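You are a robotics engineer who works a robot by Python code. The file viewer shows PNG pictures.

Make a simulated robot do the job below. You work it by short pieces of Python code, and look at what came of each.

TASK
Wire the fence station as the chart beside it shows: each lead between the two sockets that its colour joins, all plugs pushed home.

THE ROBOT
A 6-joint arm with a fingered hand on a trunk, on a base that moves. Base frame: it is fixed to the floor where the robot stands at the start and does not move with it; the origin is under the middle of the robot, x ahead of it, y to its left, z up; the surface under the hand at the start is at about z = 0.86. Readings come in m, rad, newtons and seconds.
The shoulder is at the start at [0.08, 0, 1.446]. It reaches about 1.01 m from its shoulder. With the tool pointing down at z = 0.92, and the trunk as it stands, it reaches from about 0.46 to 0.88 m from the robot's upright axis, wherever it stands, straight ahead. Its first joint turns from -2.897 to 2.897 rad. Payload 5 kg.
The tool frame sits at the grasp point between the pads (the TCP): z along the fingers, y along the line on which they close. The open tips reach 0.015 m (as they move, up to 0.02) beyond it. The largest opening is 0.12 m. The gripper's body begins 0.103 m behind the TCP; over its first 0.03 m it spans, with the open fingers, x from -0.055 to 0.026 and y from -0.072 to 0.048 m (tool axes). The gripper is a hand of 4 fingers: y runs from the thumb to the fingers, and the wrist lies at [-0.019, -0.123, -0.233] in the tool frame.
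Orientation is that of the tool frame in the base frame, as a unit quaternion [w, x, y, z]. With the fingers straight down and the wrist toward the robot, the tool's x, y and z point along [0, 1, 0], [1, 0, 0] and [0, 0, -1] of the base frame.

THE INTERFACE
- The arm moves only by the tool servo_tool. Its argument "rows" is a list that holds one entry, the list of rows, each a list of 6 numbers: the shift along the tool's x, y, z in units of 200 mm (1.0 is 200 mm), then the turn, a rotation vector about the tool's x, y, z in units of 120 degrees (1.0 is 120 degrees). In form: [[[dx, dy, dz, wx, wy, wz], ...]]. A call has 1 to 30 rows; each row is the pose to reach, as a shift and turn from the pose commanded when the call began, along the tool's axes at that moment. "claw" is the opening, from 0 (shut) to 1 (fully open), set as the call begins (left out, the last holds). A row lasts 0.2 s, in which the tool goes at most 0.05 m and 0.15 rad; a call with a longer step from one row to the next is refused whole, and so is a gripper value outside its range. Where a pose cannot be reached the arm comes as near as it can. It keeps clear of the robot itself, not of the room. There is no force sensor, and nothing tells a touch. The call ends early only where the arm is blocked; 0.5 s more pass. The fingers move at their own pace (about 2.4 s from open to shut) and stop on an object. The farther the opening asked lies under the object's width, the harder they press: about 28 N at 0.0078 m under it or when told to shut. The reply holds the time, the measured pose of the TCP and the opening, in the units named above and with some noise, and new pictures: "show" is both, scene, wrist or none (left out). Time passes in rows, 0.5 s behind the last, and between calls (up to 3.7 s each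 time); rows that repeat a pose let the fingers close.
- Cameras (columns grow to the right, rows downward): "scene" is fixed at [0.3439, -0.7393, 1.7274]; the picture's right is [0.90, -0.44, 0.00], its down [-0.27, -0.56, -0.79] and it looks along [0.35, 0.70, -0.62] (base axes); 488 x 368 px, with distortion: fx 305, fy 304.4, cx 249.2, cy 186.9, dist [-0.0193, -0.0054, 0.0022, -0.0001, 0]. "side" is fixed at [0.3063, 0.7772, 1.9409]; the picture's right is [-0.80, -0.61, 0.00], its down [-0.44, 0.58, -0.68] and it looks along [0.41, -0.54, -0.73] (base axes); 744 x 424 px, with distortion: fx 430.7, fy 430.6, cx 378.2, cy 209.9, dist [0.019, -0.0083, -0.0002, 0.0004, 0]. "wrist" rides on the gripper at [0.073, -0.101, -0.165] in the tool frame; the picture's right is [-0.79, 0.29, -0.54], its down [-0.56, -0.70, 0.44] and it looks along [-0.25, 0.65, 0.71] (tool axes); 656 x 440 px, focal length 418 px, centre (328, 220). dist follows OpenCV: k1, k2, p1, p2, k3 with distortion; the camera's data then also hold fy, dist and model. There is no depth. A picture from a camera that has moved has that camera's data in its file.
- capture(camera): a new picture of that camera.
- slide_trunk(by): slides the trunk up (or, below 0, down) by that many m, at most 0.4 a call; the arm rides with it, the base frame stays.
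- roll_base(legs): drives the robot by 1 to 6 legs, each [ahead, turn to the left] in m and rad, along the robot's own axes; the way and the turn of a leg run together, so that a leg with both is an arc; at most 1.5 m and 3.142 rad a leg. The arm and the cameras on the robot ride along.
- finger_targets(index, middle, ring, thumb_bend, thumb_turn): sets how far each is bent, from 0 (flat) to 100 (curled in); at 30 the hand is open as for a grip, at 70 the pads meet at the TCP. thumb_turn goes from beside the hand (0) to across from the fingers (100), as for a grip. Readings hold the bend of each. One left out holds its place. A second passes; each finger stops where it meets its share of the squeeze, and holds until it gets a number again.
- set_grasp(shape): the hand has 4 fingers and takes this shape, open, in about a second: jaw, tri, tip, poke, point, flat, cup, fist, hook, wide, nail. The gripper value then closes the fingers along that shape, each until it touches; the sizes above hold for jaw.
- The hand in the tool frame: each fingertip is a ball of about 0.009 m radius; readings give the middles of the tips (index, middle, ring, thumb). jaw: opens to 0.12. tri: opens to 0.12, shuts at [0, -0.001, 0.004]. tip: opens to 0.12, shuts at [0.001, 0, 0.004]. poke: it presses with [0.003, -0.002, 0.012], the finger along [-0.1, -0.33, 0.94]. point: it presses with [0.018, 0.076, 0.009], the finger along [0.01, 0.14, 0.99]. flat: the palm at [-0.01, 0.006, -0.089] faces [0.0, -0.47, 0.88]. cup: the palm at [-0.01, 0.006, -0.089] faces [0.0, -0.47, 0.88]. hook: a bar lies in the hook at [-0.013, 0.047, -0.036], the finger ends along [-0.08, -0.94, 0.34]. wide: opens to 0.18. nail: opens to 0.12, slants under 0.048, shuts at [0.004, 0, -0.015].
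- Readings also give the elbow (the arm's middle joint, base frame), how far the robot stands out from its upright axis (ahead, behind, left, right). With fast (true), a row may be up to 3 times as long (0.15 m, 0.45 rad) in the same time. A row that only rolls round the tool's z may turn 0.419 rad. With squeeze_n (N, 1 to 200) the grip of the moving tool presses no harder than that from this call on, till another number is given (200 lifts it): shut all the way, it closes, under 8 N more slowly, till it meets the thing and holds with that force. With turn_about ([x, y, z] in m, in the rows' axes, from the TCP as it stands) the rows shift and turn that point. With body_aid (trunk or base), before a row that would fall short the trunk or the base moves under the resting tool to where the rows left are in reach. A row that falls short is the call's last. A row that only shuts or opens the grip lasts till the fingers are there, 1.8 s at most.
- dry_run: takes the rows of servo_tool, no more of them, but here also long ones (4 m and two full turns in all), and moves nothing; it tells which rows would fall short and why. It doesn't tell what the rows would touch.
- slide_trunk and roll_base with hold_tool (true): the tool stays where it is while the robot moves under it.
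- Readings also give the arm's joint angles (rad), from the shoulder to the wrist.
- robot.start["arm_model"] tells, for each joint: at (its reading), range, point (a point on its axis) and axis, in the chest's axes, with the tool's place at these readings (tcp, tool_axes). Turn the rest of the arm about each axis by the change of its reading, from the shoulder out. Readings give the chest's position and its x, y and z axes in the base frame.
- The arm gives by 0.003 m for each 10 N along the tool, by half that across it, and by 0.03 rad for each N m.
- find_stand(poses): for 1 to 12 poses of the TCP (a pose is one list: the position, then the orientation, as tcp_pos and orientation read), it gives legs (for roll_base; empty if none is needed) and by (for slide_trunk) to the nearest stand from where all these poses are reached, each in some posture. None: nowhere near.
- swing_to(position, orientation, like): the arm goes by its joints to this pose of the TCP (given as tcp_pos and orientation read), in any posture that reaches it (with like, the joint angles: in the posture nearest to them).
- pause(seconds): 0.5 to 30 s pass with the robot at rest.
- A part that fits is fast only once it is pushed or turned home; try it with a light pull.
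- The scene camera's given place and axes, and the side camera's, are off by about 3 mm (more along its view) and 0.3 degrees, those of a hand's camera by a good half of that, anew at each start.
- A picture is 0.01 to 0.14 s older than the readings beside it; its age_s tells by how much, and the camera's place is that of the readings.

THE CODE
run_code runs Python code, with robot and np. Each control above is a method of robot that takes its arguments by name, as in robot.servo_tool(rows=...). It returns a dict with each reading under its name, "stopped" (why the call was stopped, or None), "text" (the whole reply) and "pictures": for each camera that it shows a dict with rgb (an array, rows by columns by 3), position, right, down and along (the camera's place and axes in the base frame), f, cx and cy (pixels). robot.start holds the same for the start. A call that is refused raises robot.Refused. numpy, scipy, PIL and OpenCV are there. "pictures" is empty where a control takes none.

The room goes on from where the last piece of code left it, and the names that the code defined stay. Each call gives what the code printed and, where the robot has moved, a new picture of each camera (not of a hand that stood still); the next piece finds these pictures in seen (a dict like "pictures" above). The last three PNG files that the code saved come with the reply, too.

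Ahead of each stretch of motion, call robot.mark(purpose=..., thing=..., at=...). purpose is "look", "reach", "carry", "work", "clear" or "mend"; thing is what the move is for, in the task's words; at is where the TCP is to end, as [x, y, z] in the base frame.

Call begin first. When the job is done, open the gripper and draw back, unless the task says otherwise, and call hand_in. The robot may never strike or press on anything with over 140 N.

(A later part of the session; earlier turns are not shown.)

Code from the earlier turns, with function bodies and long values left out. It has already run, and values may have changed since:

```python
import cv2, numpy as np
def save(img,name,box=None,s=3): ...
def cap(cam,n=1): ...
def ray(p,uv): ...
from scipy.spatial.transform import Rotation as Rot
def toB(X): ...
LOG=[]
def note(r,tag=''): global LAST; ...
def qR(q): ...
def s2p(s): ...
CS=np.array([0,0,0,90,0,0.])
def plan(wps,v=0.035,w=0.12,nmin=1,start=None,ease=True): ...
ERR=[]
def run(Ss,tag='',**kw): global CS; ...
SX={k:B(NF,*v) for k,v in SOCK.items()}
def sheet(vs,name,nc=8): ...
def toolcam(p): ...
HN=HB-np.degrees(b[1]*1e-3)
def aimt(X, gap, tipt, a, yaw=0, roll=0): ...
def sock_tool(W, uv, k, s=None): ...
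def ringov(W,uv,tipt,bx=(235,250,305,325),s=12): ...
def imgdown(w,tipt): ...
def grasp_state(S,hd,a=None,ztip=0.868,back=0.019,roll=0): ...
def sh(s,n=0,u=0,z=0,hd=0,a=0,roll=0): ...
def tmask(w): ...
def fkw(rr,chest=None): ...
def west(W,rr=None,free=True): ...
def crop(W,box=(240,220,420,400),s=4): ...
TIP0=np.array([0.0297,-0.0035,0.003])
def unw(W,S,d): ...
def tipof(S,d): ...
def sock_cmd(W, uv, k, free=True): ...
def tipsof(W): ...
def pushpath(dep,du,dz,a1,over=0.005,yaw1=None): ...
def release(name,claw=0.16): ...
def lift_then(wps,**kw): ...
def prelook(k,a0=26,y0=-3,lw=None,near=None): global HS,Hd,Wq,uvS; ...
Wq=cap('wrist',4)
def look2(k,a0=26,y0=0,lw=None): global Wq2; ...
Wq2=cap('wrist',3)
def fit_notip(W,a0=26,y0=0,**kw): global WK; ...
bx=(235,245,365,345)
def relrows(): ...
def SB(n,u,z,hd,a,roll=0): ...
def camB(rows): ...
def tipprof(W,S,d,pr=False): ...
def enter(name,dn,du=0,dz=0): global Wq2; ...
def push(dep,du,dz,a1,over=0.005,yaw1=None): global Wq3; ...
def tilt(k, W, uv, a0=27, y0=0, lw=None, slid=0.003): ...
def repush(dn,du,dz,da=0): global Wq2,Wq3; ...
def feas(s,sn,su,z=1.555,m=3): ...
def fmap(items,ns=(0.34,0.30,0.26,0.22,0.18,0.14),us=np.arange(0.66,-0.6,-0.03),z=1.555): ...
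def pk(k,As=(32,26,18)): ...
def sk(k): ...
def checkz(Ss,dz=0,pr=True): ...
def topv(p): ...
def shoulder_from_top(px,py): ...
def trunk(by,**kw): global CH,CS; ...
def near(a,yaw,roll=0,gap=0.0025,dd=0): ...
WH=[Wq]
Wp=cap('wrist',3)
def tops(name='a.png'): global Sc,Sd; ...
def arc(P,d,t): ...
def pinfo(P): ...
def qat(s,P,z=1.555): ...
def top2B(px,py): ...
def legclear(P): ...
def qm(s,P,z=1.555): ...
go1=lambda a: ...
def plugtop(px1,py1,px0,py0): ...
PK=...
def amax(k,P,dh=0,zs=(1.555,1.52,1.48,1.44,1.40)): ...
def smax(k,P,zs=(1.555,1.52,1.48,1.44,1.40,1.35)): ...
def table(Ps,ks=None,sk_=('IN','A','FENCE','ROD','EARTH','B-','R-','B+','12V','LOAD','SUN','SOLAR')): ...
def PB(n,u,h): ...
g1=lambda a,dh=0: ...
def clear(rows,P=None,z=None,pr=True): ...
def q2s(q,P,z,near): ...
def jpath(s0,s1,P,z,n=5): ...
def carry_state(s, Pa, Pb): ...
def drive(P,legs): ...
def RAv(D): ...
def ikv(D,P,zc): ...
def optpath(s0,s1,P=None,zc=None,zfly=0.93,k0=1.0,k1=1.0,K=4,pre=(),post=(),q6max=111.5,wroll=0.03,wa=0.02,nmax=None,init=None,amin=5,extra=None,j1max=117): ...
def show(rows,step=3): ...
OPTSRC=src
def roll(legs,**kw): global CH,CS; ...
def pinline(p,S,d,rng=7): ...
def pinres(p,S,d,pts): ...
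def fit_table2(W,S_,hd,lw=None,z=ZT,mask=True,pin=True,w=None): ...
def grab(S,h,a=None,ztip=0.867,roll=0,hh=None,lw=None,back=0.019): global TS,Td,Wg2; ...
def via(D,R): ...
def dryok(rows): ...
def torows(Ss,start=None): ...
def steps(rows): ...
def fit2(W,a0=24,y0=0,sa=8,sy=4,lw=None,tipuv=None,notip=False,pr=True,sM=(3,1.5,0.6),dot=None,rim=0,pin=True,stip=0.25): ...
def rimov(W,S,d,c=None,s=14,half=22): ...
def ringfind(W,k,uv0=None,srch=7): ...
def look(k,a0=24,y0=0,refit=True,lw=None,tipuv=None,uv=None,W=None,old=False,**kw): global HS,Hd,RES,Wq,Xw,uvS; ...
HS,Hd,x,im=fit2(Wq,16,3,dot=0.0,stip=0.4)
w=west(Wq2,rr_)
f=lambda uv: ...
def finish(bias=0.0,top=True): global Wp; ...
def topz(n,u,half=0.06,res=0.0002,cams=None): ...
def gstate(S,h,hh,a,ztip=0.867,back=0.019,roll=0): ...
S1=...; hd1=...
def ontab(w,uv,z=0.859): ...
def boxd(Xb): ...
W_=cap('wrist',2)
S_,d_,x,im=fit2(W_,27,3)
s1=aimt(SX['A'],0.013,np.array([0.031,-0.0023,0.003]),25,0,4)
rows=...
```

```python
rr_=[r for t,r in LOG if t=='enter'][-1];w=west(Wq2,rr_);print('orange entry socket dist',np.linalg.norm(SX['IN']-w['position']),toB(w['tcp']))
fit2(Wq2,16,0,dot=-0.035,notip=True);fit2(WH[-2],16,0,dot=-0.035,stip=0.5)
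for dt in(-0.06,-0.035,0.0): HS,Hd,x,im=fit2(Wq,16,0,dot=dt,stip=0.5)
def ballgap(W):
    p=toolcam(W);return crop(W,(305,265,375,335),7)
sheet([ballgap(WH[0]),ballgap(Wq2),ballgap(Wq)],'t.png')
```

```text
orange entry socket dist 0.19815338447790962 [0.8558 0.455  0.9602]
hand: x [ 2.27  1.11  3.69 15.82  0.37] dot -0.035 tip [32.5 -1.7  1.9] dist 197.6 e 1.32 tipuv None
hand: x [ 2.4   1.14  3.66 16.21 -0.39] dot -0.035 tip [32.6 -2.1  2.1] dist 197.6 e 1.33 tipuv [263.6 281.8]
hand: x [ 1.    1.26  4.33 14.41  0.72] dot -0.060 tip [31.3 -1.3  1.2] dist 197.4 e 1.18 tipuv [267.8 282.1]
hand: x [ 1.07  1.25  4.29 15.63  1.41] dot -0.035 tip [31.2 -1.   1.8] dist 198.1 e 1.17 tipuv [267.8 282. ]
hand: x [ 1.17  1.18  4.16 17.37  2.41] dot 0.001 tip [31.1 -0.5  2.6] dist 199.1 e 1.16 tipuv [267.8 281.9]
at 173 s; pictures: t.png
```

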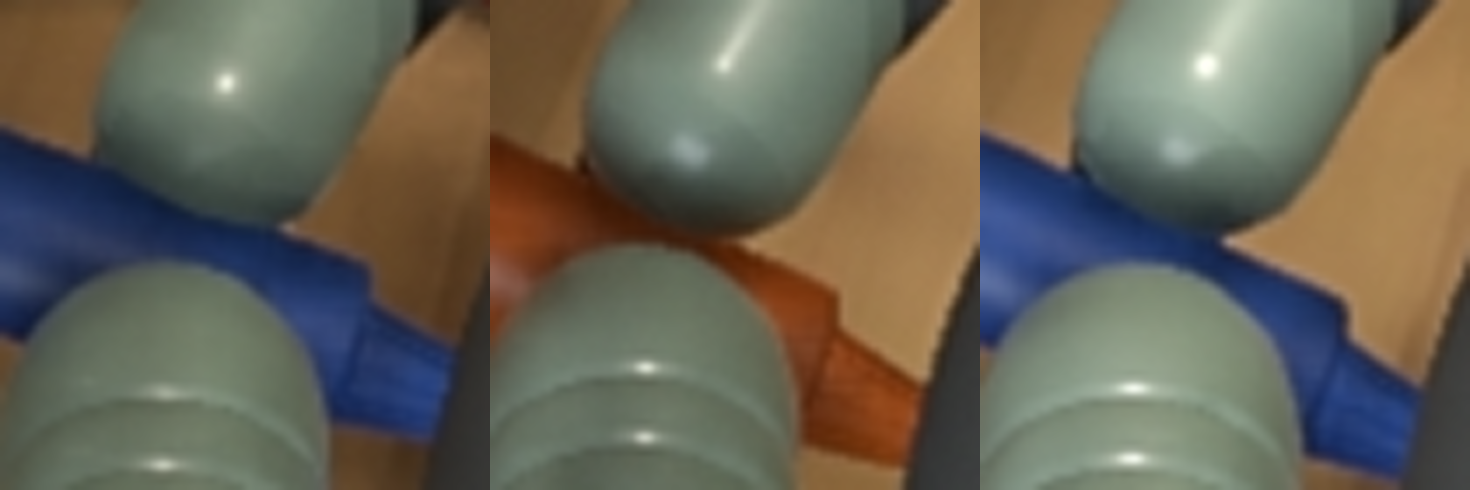

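```python
HS,Hd,x,im=fit2(Wq,16,0,dot=-0.035,stip=0.5)
r=near(20.5,1.5,4,gap=0.0025,dd=-0.0004)
look('A',16,1,dot=-0.035,stip=0.5)
a,b=rimov(Wq,HS,Hd,s=10);sheet([a,b],'t.png')
```

```text
hand: x [ 1.07  1.25  4.29 15.63  1.41] dot -0.035 tip [31.2 -1.   1.8] dist 198.1 e 1.17 tipuv [267.8 282. ]
cam n max 0.865 at [0.8646 0.4942 1.1449]
near t 174.6 stop None tcpB [0.8531 0.4073 0.9571] open 0.0042 q [-10.  31.   0.  58. -37. -99. 139.] chest [0.2743 0.0556 1.5535]
   errB mm [-2.4  0.6 -1.5] deg [ 0.12 -0.05  0.04] tips [[5.7, 10.1, -14.0], [3.7, -14.7, -16.1]]
hand: x [ 1.35  1.08  4.01 15.96  0.71] dot -0.034 tip [31.5 -1.5  1.9] dist 197.8 e 1.15 tipuv [265.6 281.8]
ring [264.5 277.1] 24.7
sock in tool [33.7 -1.   0.1] dist 196.2 vs map [-1.6 -1.1  0.4] act-cmd [-2.3  1.  -0.9]
socket-tip [ 1.5 -0.6  2.3]
plug in world: left 0.5 up 4.5
at 175 s; pictures: scene, wrist, side, q.png, t.png
```

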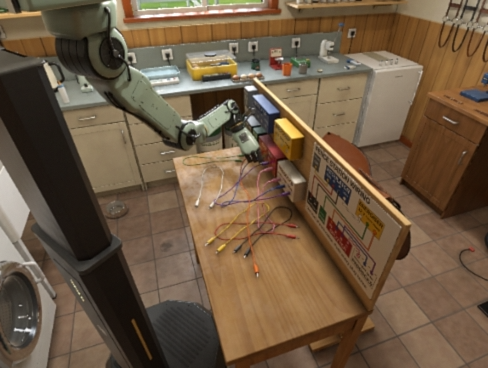

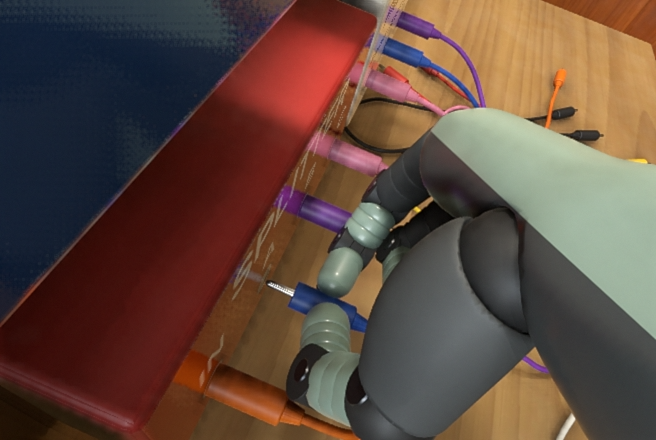

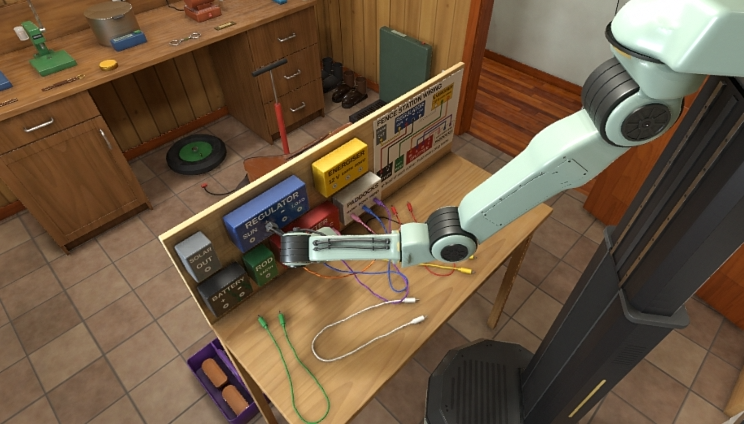

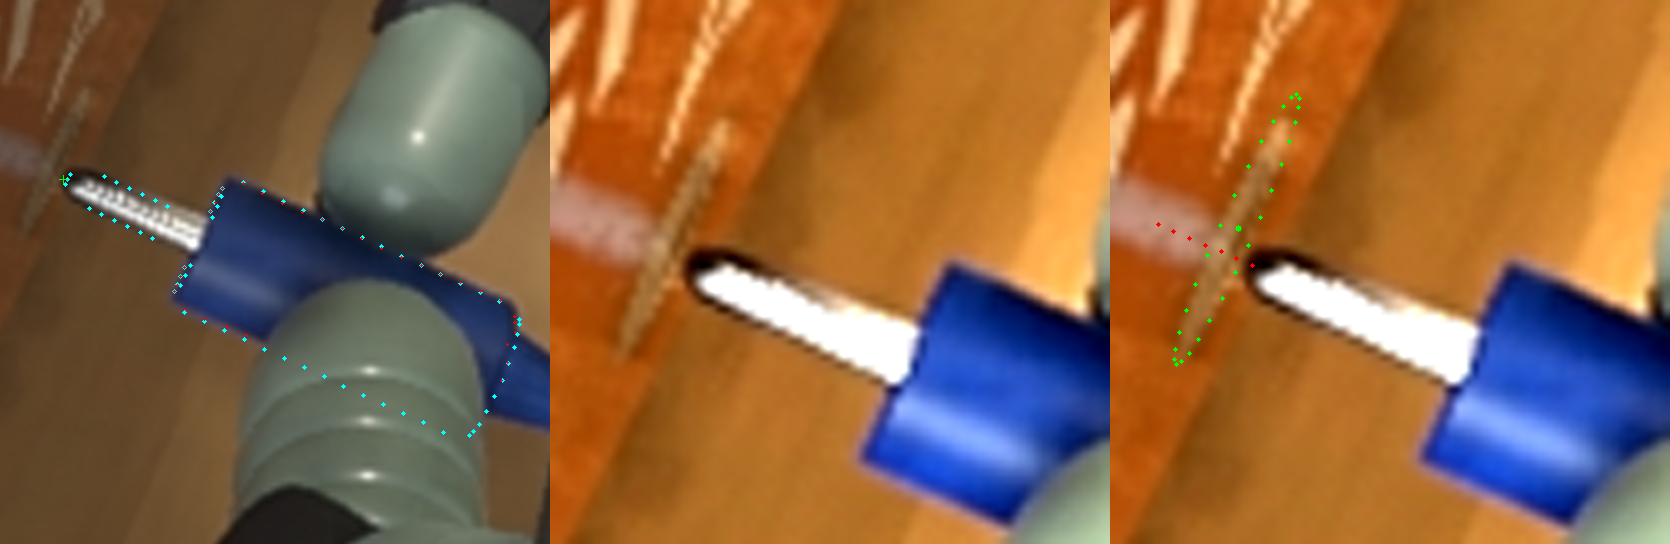

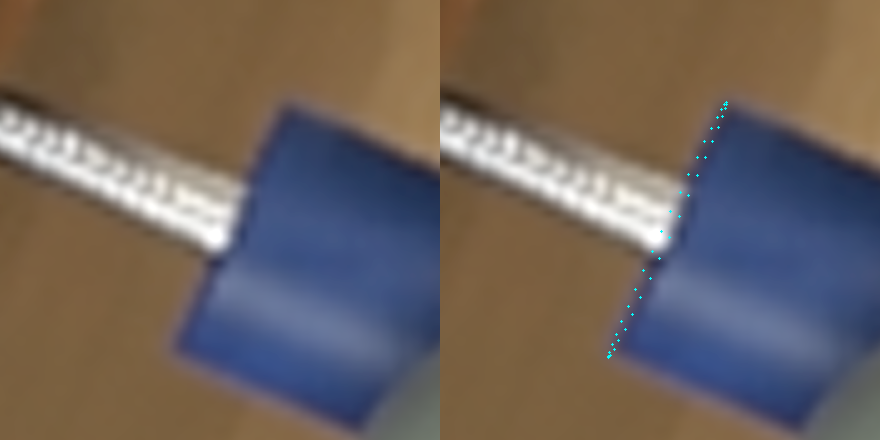

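```python
def enter(name,dn,du=0,dz=0):
    global Wq2
    robot.mark(purpose='work',thing=name,at=sh(CS,n=dn+0.011)[:3].tolist())
    r=run([sh(CS,n=0.0002,u=du,z=dz),sh(CS,n=dn*0.25,u=du,z=dz),sh(CS,n=dn*0.62,u=du,z=dz),sh(CS,n=dn,u=du,z=dz)],'enter')
    cap('wrist');cap('wrist');Wq2=cap('wrist',2)
    sheet([crop(Wq,bx,5),crop(Wq2,bx,5)],'q.png')
    w=west(Wq2);print('act-cmd',(toB(w['tcp']-CS[:3])*1e3).round(1))
enter('blue plug into A',0.005,-0.0003,0.0013)
```

```text
enter t 175.8 stop None tcpB [0.8575 0.4086 0.9597] open 0.0043 q [ -9.  31.   0.  57. -37. -99. 139.] chest [0.2737 0.0553 1.5535]
   errB mm [-3.   2.1 -0.2] deg [0.12 0.06 0.04] tips [[5.7, 10.1, -14.0], [4.3, -14.2, -16.8]]
act-cmd [-2.8  2.  -0.4]
at 176 s; pictures: scene, wrist, side, q.png
```

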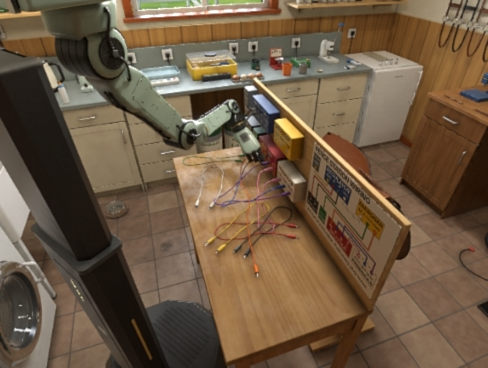

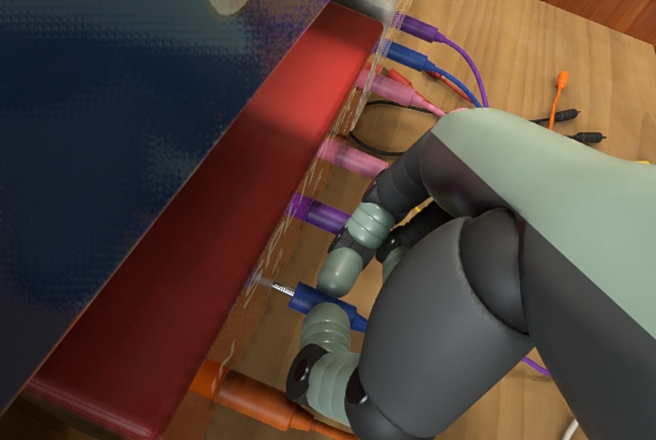

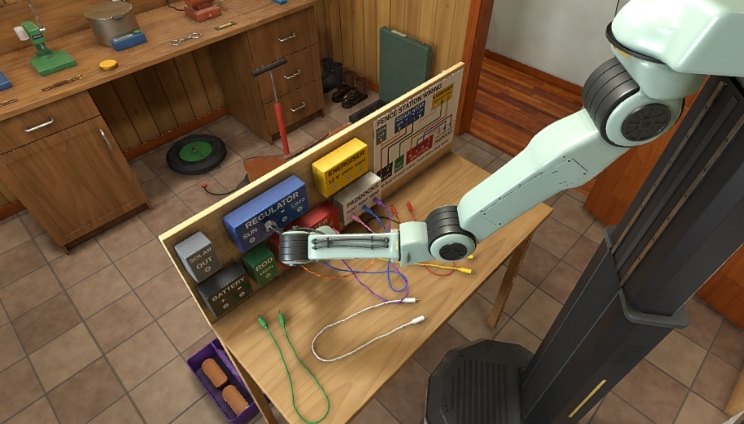

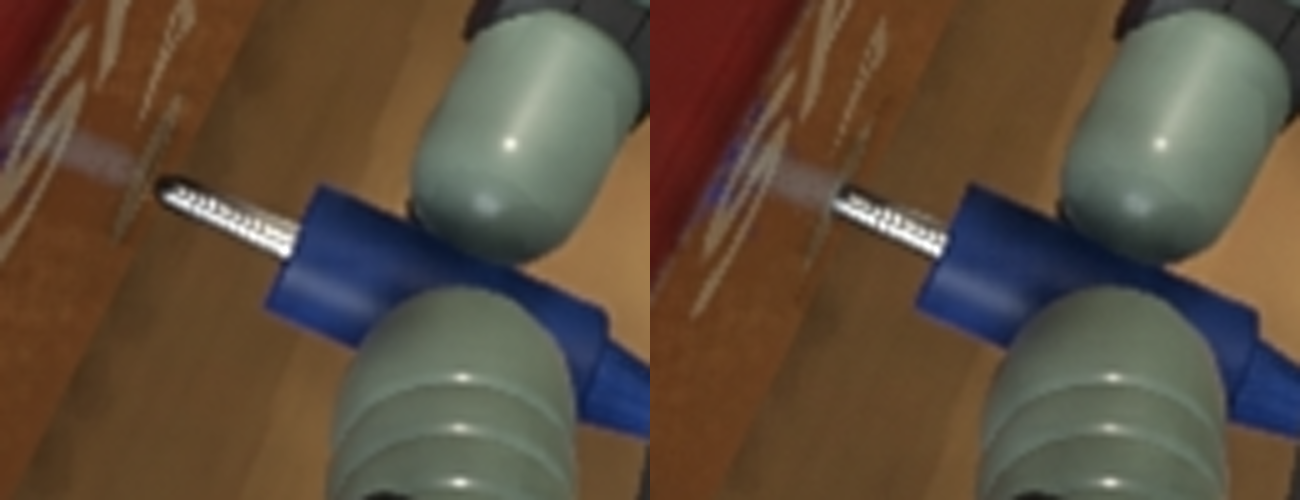

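```python
push(0.003,0.0,0.0022,25.5,over=0.007)
```

```text
cam n max 0.872 at [0.8724 0.4934 1.1489]
push t 177.4 stop None tcpB [0.8746 0.4069 0.9622] open 0.004 q [-10.  32.   0.  55. -40. -96. 142.] chest [0.2739 0.0551 1.5533]
   errB mm [-4.4  0.5 -0.1] deg [-0.34  0.21 -0.29] tips [[4.4, 12.0, -13.7], [0.5, -15.4, -16.5]]
at 177 s; pictures: scene, wrist, side, q.png
```

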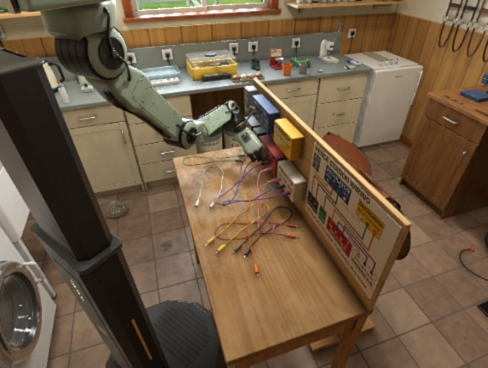

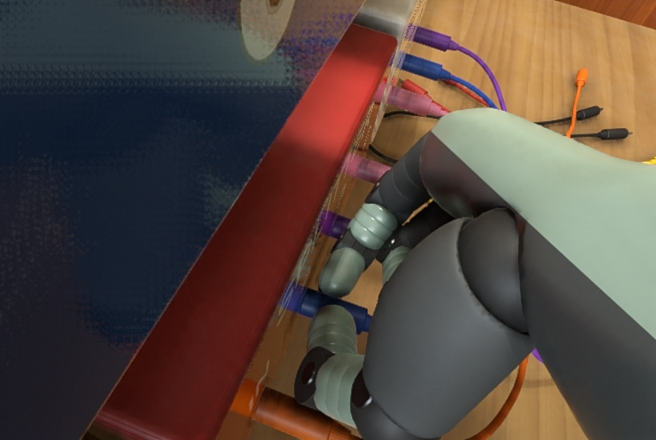

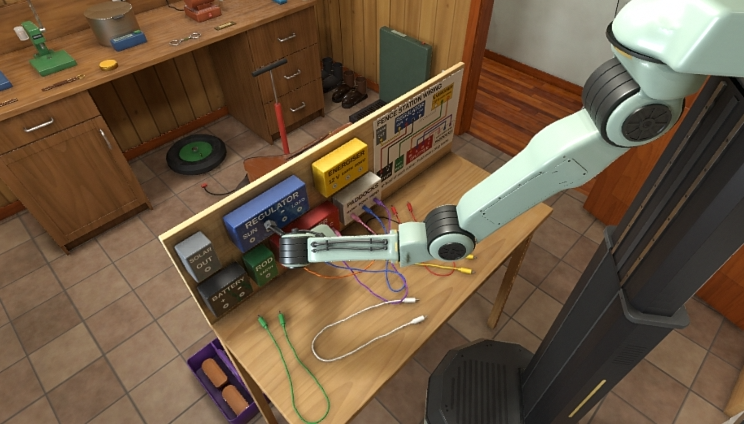

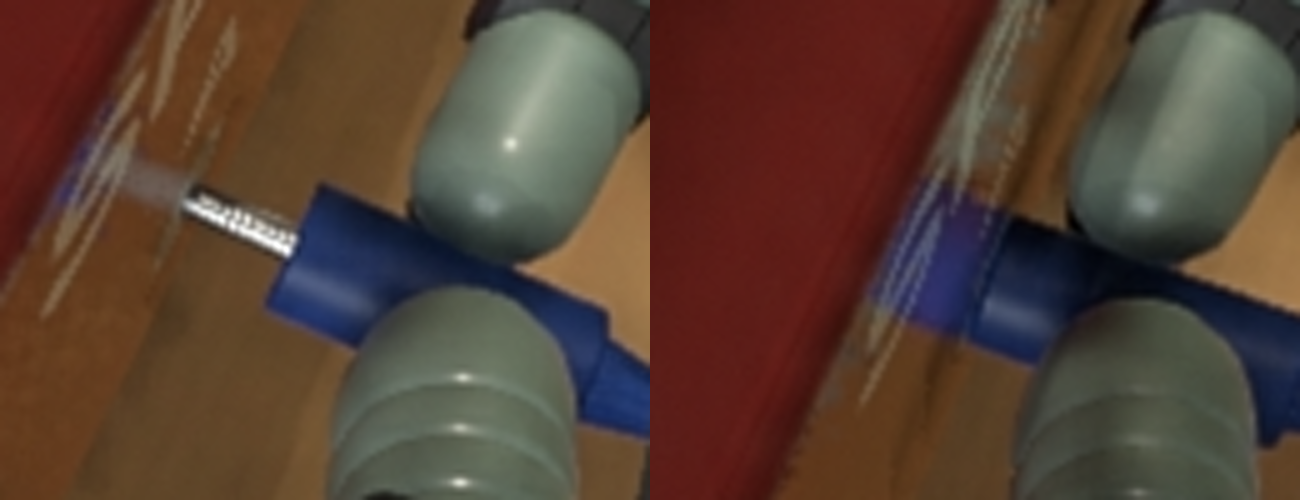

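```python
finish(-0.002)
```

```text
pull t 178.7 stop None tcpB [0.8709 0.4072 0.962 ] open 0.0042 q [-10.  31.   0.  56. -40. -96. 142.] chest [0.2765 0.0556 1.5545]
   errB mm [-1.2  0.8 -0.3] deg [-0.04  0.26 -0.09] tips [[5.7, 10.3, -13.8], [4.6, -15.9, -15.9]]
at 179 s; pictures: scene, wrist, side, q.png, a.png
```

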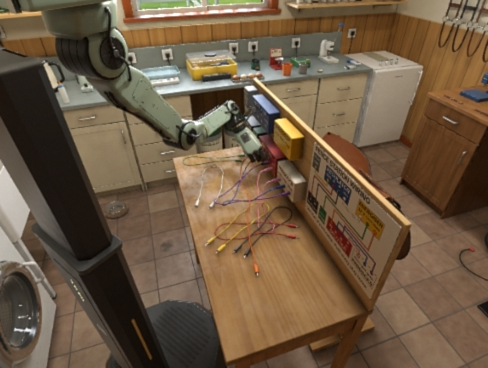

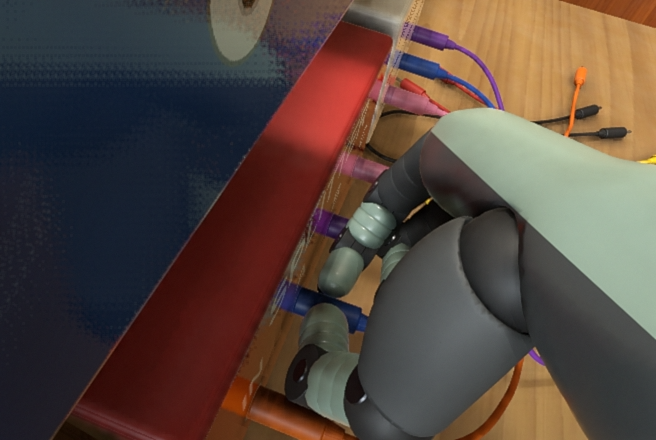

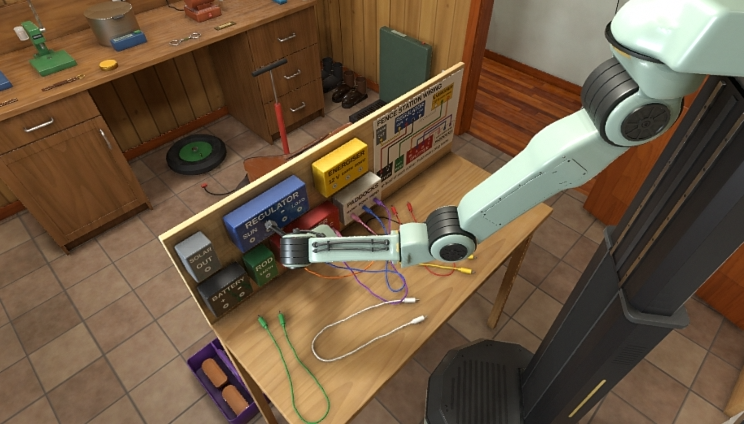

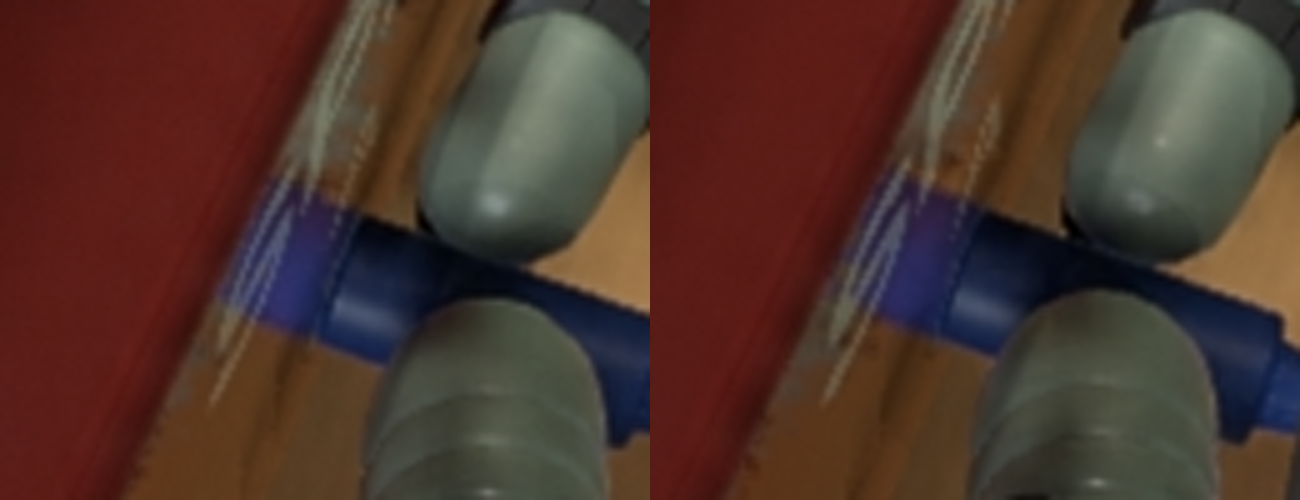

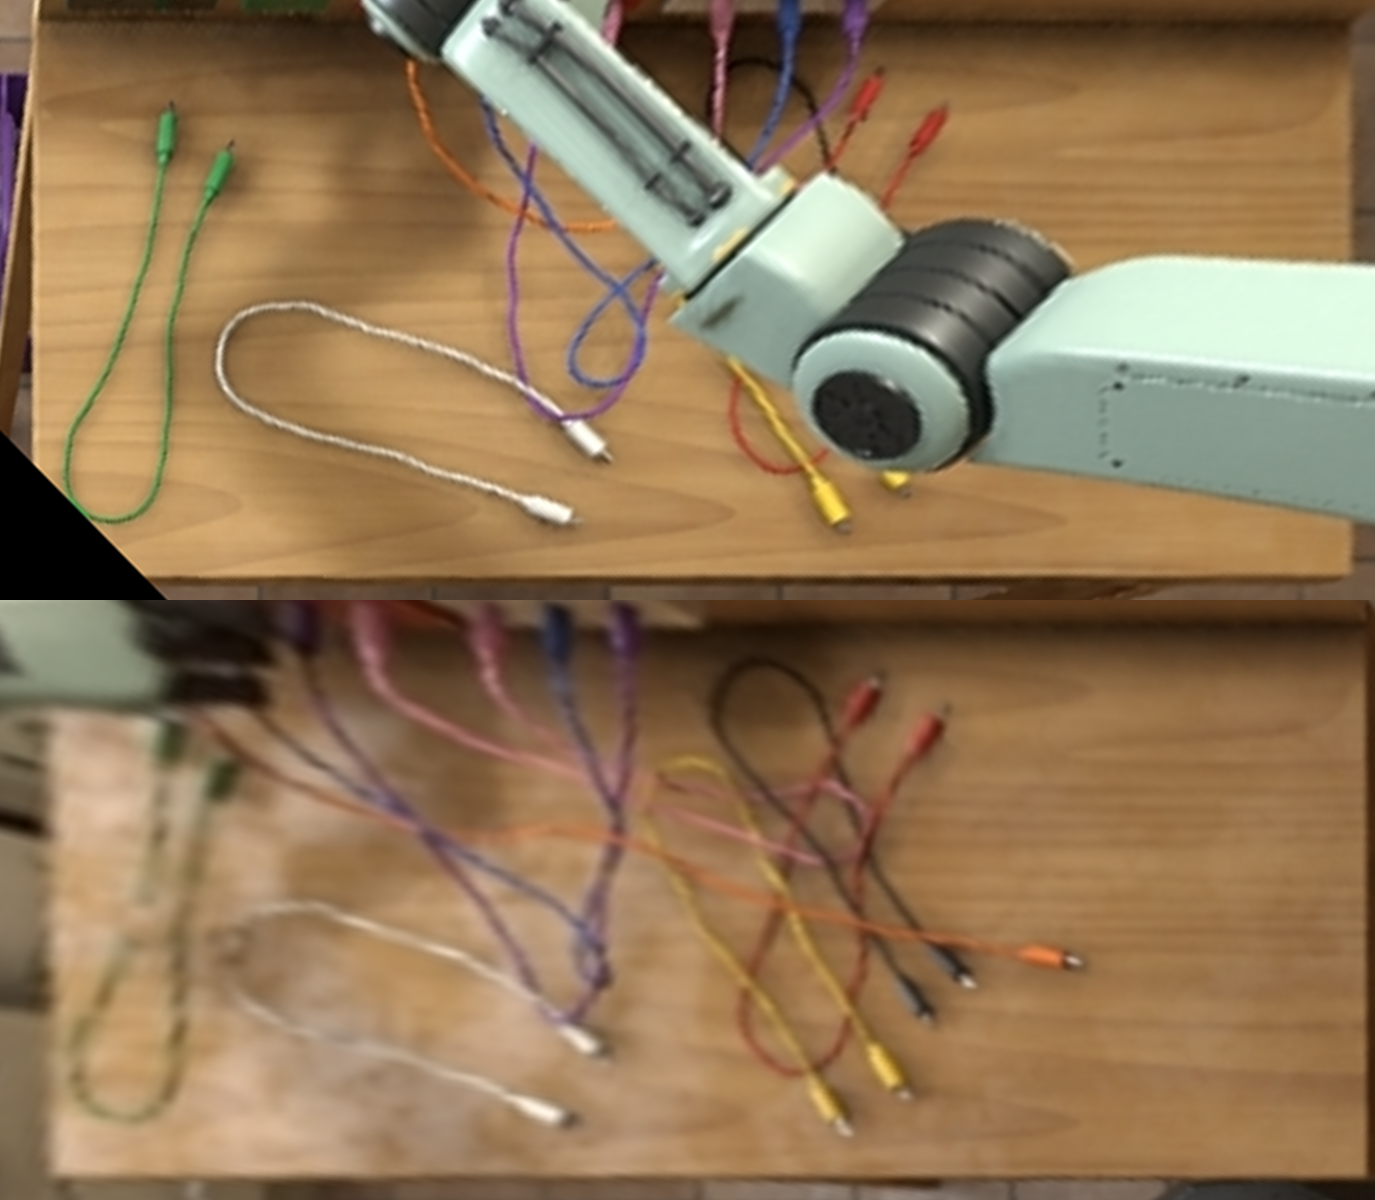

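```python
PK['or2']=plugtop(1062,360,1026,355);PK['bk1']=plugtop(922,412,905,380);PK['bk2']=plugtop(962,377,939,349)
for k in('or2*','or1','bl2'): PK.pop(k,None)
ims=[]
for k in('or2','bk1','bk2'):
    S_,h_,im=fit_table2(Wp,*PK[k],mask=False,lw=0.6 if k[0]=='b' else None);ims.append(im);print(k,toB(PK[k][0]).round(4),round(PK[k][1]-HN))
sheet(ims,'q.png')
P1=np.array(LAST['robot x, y, heading'])
table([arc(P1,s,0) for s in(0.09,0.06,0.03,0,-0.03,-0.06,-0.09,-0.12,-0.15,-0.18)],ks=['or2','bk1','bk2','ye1','ye2','wh1','wh2','rd1','rd2'])
```

```text
[(312, [0.7, 0.2, 256.5]), (258, [11.2, 10.8, 278.5])]
plug [ 0.6626 -0.0998  0.8655] hd rel 264.1
or2 [ 0.6619 -0.1001  0.8655] 262
[(1228, [-1.1, 0.7, 205.4]), (1219, [-1.1, 0.7, 205.4])]
plug [0.6188 0.0127 0.8655] hd rel 212.9
bk1 [0.62   0.0122 0.8655] 208
[(1256, [2.6, 2.9, 218.7]), (1246, [2.5, 2.5, 219.2])]
plug [ 0.6502 -0.0168  0.8655] hd rel 226.2
bk2 [ 0.648  -0.0199  0.8655] 220
0 base n0.347 u0.108 sh n0.412 u0.155 hdrel 36 leg 0.426
1 base n0.322 u0.091 sh n0.387 u0.137 hdrel 36 leg 0.420
2 base n0.298 u0.073 sh n0.363 u0.120 hdrel 36 leg 0.416
3 base n0.274 u0.056 sh n0.339 u0.102 hdrel 36 leg 0.415
4 base n0.249 u0.038 sh n0.314 u0.085 hdrel 36 leg 0.415
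5 base n0.225 u0.021 sh n0.290 u0.067 hdrel 36 leg 0.418
6 base n0.200 u0.003 sh n0.265 u0.050 hdrel 36 leg 0.422
7 base n0.176 u-0.014 sh n0.241 u0.032 hdrel 36 leg 0.429
8 base n0.151 u-0.031 sh n0.217 u0.015 hdrel 36 leg 0.438
9 base n0.127 u-0.049 sh n0.192 u-0.002 hdrel 36 leg 0.448
or2      -     -     -     -     -     -   32/0  24/0    -     -  
bk1      -     -     -     -     -    0/0  28/0  24/0  24/3  20/3 
bk2      -     -     -     -     -     -   20/0  16/0  16/3  12/3 
ye1      -     -     -     -     -    0/0   8/0  12/0  32/0  32/0 
ye2      -     -     -     -     -     -     -    0/0  32/0  24/0 
wh1     8/0   8/0  12/0  16/0  32/0  32/0  32/3  24/3  24/7  24/12
wh2     0/0   0/0   0/0   4/0   4/0  32/0  28/0  28/3  20/3  20/7 
rd1    32/0  32/0  32/0  32/0  32/0  32/3  32/7  32/12 32/16   -  
rd2    32/0  32/0  32/0  32/0  32/0  32/0  32/3  32/7  32/7  32/16
IN       /0    /0    /0    /0    /7    /12   -     -     -     -  
A        /0    /0    /0    /0    /0    /7    /12   /20   -     -  
FENCE    -     -     -     -     -     -     /0    /0    /0    /0 
ROD      /0    /3    /7    -     -     -     -     -     -     -  
EARTH    -     -     -     -     -     -     -     /0    /0    /0 
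B-       -     -     -     -     -     -     -     -     -     -  
R-       -     -     -     -     -     -     /3    -     -     -  
B+       -     -     -     -     -     -     -     -     -     -  
12V      -     -     -     -     -     -     -     /0    /0    /0 
LOAD     -     -     -     -     -     -     /0    /3    -     -  
SUN      -     -     -     -     -     -     -     -     -     -  
SOLAR    -     -     -     -     -     -     -     -     -     -
at 179 s; pictures: q.png
```

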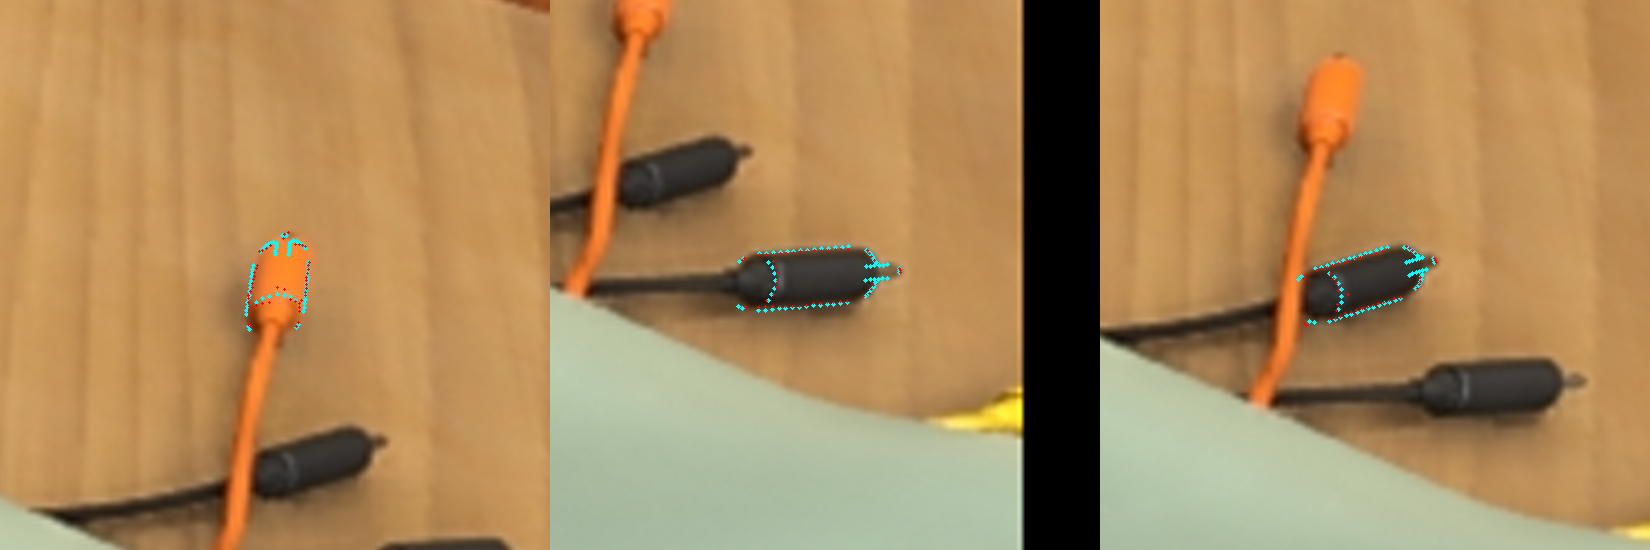

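```python
for k in('or2','bk1','bk2'): PK[k]=fit_table2(Wp,*PK[k],mask=False,lw=0.6 if k[0]=='b' else None)[:2]
def pm(k,P,a,z=1.555,dh=0):
    g=gstate(PK[k][0],PK[k][1],PK[k][1]+dh,a);q,d,_,_=ikv(np.array([g,sh(g,z=0.016)]),P,z)
    return min((115+q[:,2]).min(),(172-np.abs(q[:,3])).min(),(0.749-d.max())*1000)
def sm(k,P,z=1.555,roll=0):
    q,d,_,_=ikv(np.array([aimt(SX[k],g_,TIP0,a,0,roll) for g_,a in[(-0.02,26),(0.0,20),(0.03,22)]]),P,z)
    return min((115+q[:,2]).min(),(172-np.abs(q[:,3])).min(),(0.749-d.max())*1000)
for s in np.arange(-0.07,-0.161,-0.01):
    P=arc(P1,s,0)
    print('%.2f'%s,' '.join('%s %d/%.0f'%((k,)+max([(a,pm(k,P,a)) for a in range(32,11,-2) if pm(k,P,a)>2] or [(0,0)])) for k in('or2','bk1','bk2','wh1','wh2','ye1','ye2')),'|',' '.join('%s %s'%(k,[round(sm(k,P,roll=ro)) for ro in(-8,0,8,16)]) for k in('FENCE','12V','LOAD','R-')))
```

```text
[(312, [0.7, 0.2, 256.5]), (258, [11.2, 10.8, 278.5])]
plug [ 0.6626 -0.0998  0.8655] hd rel 264.1
[(1228, [-1.1, 0.7, 205.4]), (1219, [-1.1, 0.7, 205.4])]
plug [0.6188 0.0127 0.8655] hd rel 212.9
[(1256, [2.6, 2.9, 218.7]), (1246, [2.5, 2.5, 219.2])]
plug [ 0.6502 -0.0168  0.8655] hd rel 226.2
-0.07 or2 32/3 bk1 0/0 bk2 24/3 wh1 28/9 wh2 32/3 ye1 0/0 ye2 0/0 | FENCE [2, 1, 1, 1] 12V [-1, -1, -1, 0] LOAD [1, 1, 1, 2] R- [-16, 4, 4, 4]
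-0.08 or2 32/4 bk1 30/2 bk2 22/3 wh1 26/9 wh2 30/3 ye1 0/0 ye2 0/0 | FENCE [2, 2, 1, 1] 12V [0, 0, 0, 1] LOAD [2, 2, 2, 3] R- [-25, -1, 5, 6]
-0.09 or2 32/5 bk1 28/3 bk2 20/4 wh1 24/9 wh2 28/2 ye1 0/0 ye2 0/0 | FENCE [3, 2, 2, 2] 12V [0, 1, 1, 1] LOAD [-1, 3, 4, 4] R- [-34, -11, 7, 7]
-0.10 or2 30/5 bk1 28/2 bk2 18/5 wh1 22/8 wh2 24/7 ye1 0/0 ye2 0/0 | FENCE [3, 3, 3, 3] 12V [1, 1, 2, 2] LOAD [-10, 5, 5, 6] R- [-44, -20, 4, 9]
-0.11 or2 28/2 bk1 26/3 bk2 16/6 wh1 20/8 wh2 22/8 ye1 12/2 ye2 0/0 | FENCE [4, 3, 3, 3] 12V [2, 2, 2, 3] LOAD [-20, 3, 6, 7] R- [-53, -29, -6, 11]
-0.12 or2 24/2 bk1 24/4 bk2 14/6 wh1 18/8 wh2 20/7 ye1 14/2 ye2 0/0 | FENCE [4, 4, 4, 4] 12V [3, 3, 3, 4] LOAD [-29, -6, 8, 8] R- [-62, -39, -15, 7]
-0.13 or2 0/0 bk1 22/5 bk2 12/5 wh1 16/7 wh2 18/6 ye1 16/2 ye2 0/0 | FENCE [5, 5, 4, 5] 12V [4, 4, 4, 5] LOAD [-38, -16, 7, 10] R- [-71, -48, -25, -2]
-0.14 or2 0/0 bk1 20/5 bk2 0/0 wh1 14/7 wh2 16/5 ye1 20/2 ye2 0/0 | FENCE [6, 5, 5, 5] 12V [5, 5, 5, 6] LOAD [-48, -25, -3, 12] R- [-81, -57, -34, -12]
-0.15 or2 0/0 bk1 18/6 bk2 0/0 wh1 12/6 wh2 14/4 ye1 32/3 ye2 32/3 | FENCE [6, 6, 6, 6] 12V [6, 6, 6, 7] LOAD [-57, -34, -12, 10] R- [-90, -67, -44, -21]
-0.16 or2 0/0 bk1 16/6 bk2 0/0 wh1 0/0 wh2 12/2 ye1 32/4 ye2 30/4 | FENCE [7, 7, 7, 7] 12V [8, 7, 8, 8] LOAD [-66, -44, -22, 0] R- [-99, -76, -53, -31]
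at 179 s; pictures: none, as the robot has not moved
```

```python
rr=[sh(CS,n=-0.002),sh(CS,n=-0.008,z=0.002),sh(CS,n=-0.020,z=0.009)]
up=sh(CS,n=-0.035,u=-0.02,z=0.075,hd=10,roll=-4,a=2)
rows=np.vstack([rr,plan([sh(CS,n=-0.03,z=0.045),up],start=rr[-1],v=0.035)]);clear(rows)
robot.mark(purpose='clear',thing='blue plug in A',at=up[:3].tolist())
r=run(rows,'release',claw=0.15,squeeze_n=200)
Wr=cap('wrist',1)
pre=sh(gstate(*PK['or2'],PK['or2'][1],28),z=0.016)
robot.mark(purpose='reach',thing='second orange plug',at=pre[:3].tolist())
r=roll([[-0.10,0.0]])
P2=np.array(LAST['robot x, y, heading'])
print([(a,round(pm('or2',P2,a),1)) for a in(32,30,28,26,24,22)])
save(Wr['rgb'],'q.png',(100,100,440,440),3)
```

```text
rows 7 joint margin 11.2(row 5) hand 9 cam 20 wrist 134 | over table hand 136 cam 290 q [ -12.   21.    0.   57.  -46. -104.  123.] [ -9.  31.   0.  84. -40. -96. 142.]
release t 180.6 stop None tcpB [0.8354 0.3865 1.0376] open 0.0195 q [ -12.   20.    0.   84.  -46. -104.  123.] chest [0.2761 0.0559 1.5545]
   errB mm [-1.5 -0.   0.3] deg [0.03 0.3  0.08] tips [[4.0, 19.4, -15.0], [2.6, -18.2, -17.7]]
base t 182.2 stop None tcpB [0.7539 0.329  1.0377] open 0.0195 q [ -12.   20.    0.   84.  -46. -104.  124.] chest [ 0.1929 -0.0038  1.5547]
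None 
base n0.196 u-0.002 sh n0.261 u0.044 hdrel 35 wanted base n0.192 u-0.003 sh n0.257 u0.044 hdrel 36 leg 0.422
sync-exp [-7.2  3.2  0.4] [ 0.26 -0.06  0.11]
[(32, np.float64(3.9)), (30, np.float64(5.3)), (28, np.float64(4.6)), (26, np.float64(4.0)), (24, np.float64(2.5)), (22, np.float64(0.9))]
at 182 s; pictures: scene, wrist, side, q.png
```

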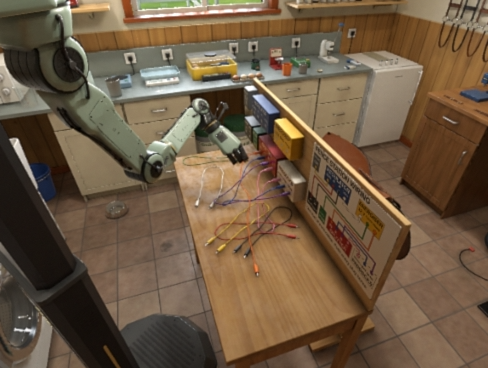

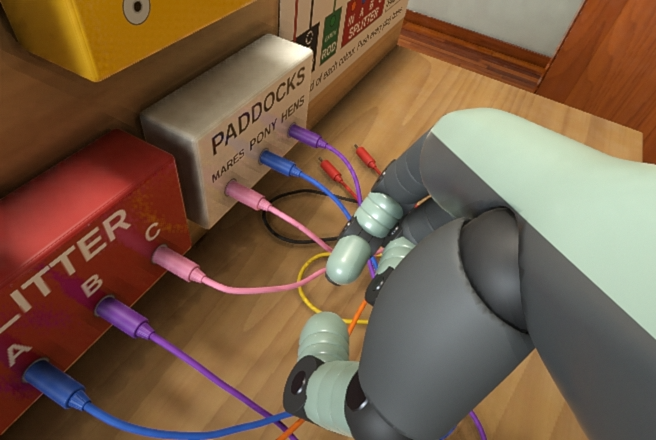

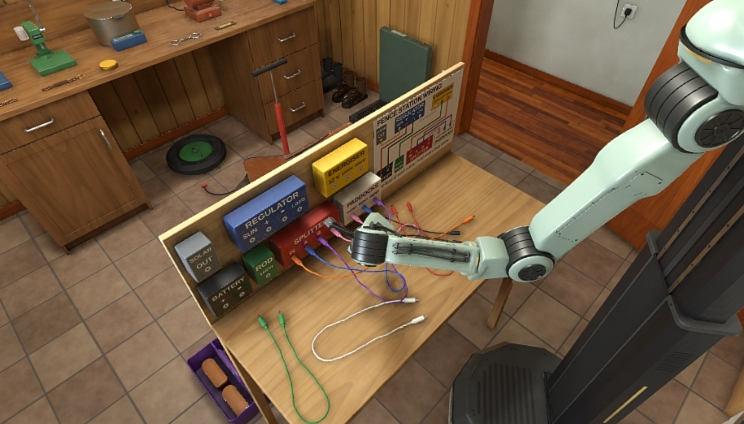

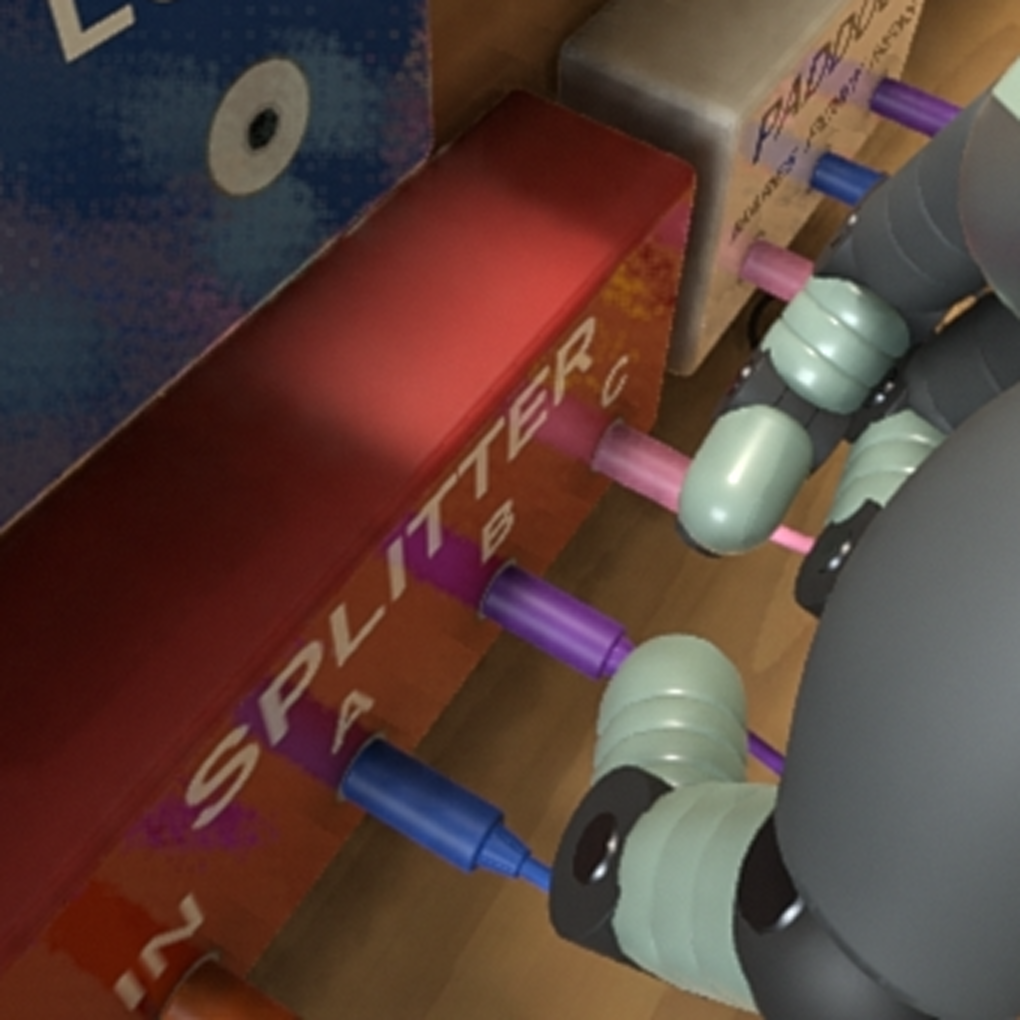

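```python
_note=note
def note(r,tag=''):
    if 'chest axes' in r: a=r['chest axes'][0];r['robot x, y, heading']=[r['chest position'][0],r['chest position'][1],float(np.arctan2(a[1],a[0]))]
    return _note(r,tag)
a=LAST['chest axes'][0];LAST['robot x, y, heading']=[LAST['chest position'][0],LAST['chest position'][1],float(np.arctan2(a[1],a[0]))]
P2=np.array(LAST['robot x, y, heading']);print(pinfo(P2),[(a,round(pm('or2',P2,a),1)) for a in(32,30,28,26,24,22)])
pre=sh(gstate(*PK['or2'],PK['or2'][1],29),z=0.017)
wps=optpath(CS,pre,zfly=0.97,k0=0.0,k1=0.6,K=6,q6max=112,kh=0.0005)
rows=plan(wps,v=0.048,w=0.145);clear(rows);show(rows,3);print(steps(rows),dryok(rows))
```

```text
base n0.193 u-0.004 sh n0.258 u0.043 hdrel 36 [(32, np.float64(1.6)), (30, np.float64(5.2)), (28, np.float64(5.1)), (26, np.float64(4.5)), (24, np.float64(2.9)), (22, np.float64(1.3))]
rows 32 joint margin 2.9(row 25) hand 20 cam 157 wrist 46 | over table hand 42 cam 190 q [ -11.   -2.    0.   27.  -46. -112. -165.] [ 48.  46.   0. 111.  44. -65. 119.]
    [0.754 0.321 1.037] [16. 27.  0.]
    [0.756 0.276 1.03 ] [41. 27.  0.]
    [0.759 0.232 1.024] [66. 27.  0.]
    [0.76  0.188 1.018] [91. 26.  0.]
    [0.762 0.143 1.011] [115.  26.   0.]
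    [0.762 0.099 1.004] [140.  26.   0.]
    [0.759 0.057 0.995] [165.  26.   1.]
    [0.748 0.016 0.98 ] [190.  26.   3.]
    [ 0.723 -0.019  0.949] [214.  25.   4.]
    [ 0.693 -0.052  0.911] [239.  27.   3.]
    [ 0.666 -0.081  0.874] [262.  29.   0.]
    [ 0.662 -0.085  0.869] [265.  29.   0.]
(np.float64(0.019726672558667342), np.float64(0.14925799617089017)) True
at 182 s; pictures: scene, wrist, side
```

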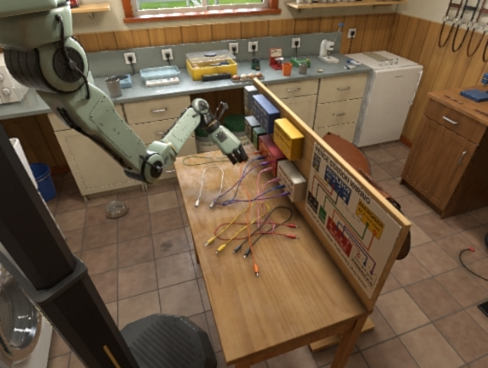

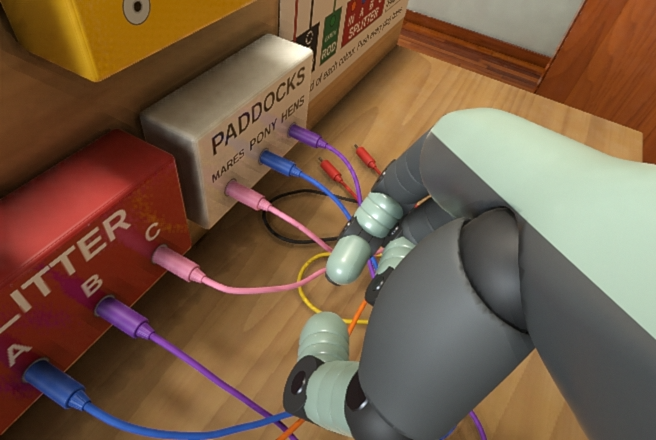

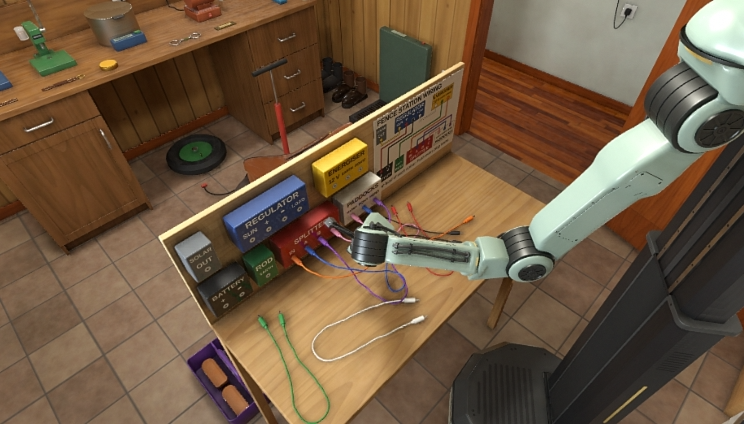

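```python
OPTSRC=OPTSRC.replace("rl(0.02*far-boxd(hp_).min(1))*300,","rl(0.03*far-boxd(hp_).min(1))*300,rl(0.085-boxd((D[:,:3]+R@WT)@MB.T))*300,rl(0.068-boxd((D[:,:3]+R@(WT+0.085*A7))@MB.T))*300,");exec(OPTSRC)
def run(Ss,tag='',**kw):
    global CS
    Ss=np.array(Ss);nch=int(np.ceil(len(Ss)/30))
    for part in np.array_split(Ss,nch):
        r=robot.servo_tool(rows=[torows(part)],**kw);CS=np.array(part[-1]);note(r,tag)
        p,R=s2p(CS);e=np.array(r['tcp_pos'])-p;er=Rot.from_matrix(qR(r['orientation'])@R.T).as_rotvec()
        ERR.append(np.r_[e,er]);print('   errB mm',(toB(e)*1e3).round(1),'deg',np.degrees(toB(er)).round(2),'tips',np.round(np.array(r['fingertips'])[[0,3]]*1e3,1).tolist())
        if r['stopped'] or 'short' in r['text']: print(r['text']);break
    return r
wps=optpath(CS,pre,zfly=0.97,k0=0.0,k1=0.6,K=6,q6max=112,kh=0.0005)
rows=plan(wps,v=0.048,w=0.143);out=clear(rows);show(rows,4);print(steps(rows))
if out[:,0].min()>1.5 and out[:,3].min()>75 and dryok(rows):
    r=run(rows,'fly',claw=0.16)
    cap('wrist');Wg=cap('wrist',3);S1,hd1,im=fit_table2(Wg,*PK['or2']);sheet([im],'q.png')
```

```text
rows 33 joint margin 2.9(row 21) hand 51 cam 168 wrist 85 | over table hand 42 cam 190 q [ -11.   -3.    0.   27.  -46. -112. -165.] [ 55.  41.   0. 113.  45. -66. 119.]
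    [0.754 0.319 1.037] [16. 27.  0.]
    [0.755 0.246 1.032] [48. 27.  0.]
    [0.755 0.173 1.026] [80. 26. -0.]
    [0.755 0.101 1.019] [112.  26.  -0.]
    [0.75  0.033 1.004] [144.  25.  -0.]
    [ 0.731 -0.024  0.968] [176.  24.   0.]
    [ 0.695 -0.055  0.925] [208.  24.   1.]
    [ 0.673 -0.073  0.891] [240.  26.   1.]
    [ 0.662 -0.085  0.869] [265.  29.   0.]
    [ 0.662 -0.085  0.869] [265.  29.   0.]
(np.float64(0.018293408072723012), np.float64(0.14438308784664877))
fly t 186.1 stop None tcpB [0.7493 0.0333 1.0051] open 0.0195 q [  55.   24.    0.   74.   44. -105.  -55.] chest [ 0.1949 -0.0016  1.5525]
   errB mm [-0.3  0.6  1.2] deg [ 0.04  0.34 -0.11] tips [[4.0, 19.4, -15.0], [2.6, -18.2, -17.7]]
fly t 189.5 stop None tcpB [ 0.6637 -0.0834  0.8696] open 0.0195 q [  37.   29.    0.   40.  -21. -111. -166.] chest [ 0.1945 -0.0017  1.5525]
   errB mm [1.4 1.4 0.5] deg [ 0.23  0.11 -0.05] tips [[4.0, 19.4, -15.0], [2.6, -18.2, -17.7]]
[(626, [-1.5, -4.4, 252.4]), (226, [-0.4, -0.4, 252.1])]
plug [ 0.6617 -0.1044  0.8655] hd rel 260.0
at 190 s; pictures: scene, wrist, side, q.png
```

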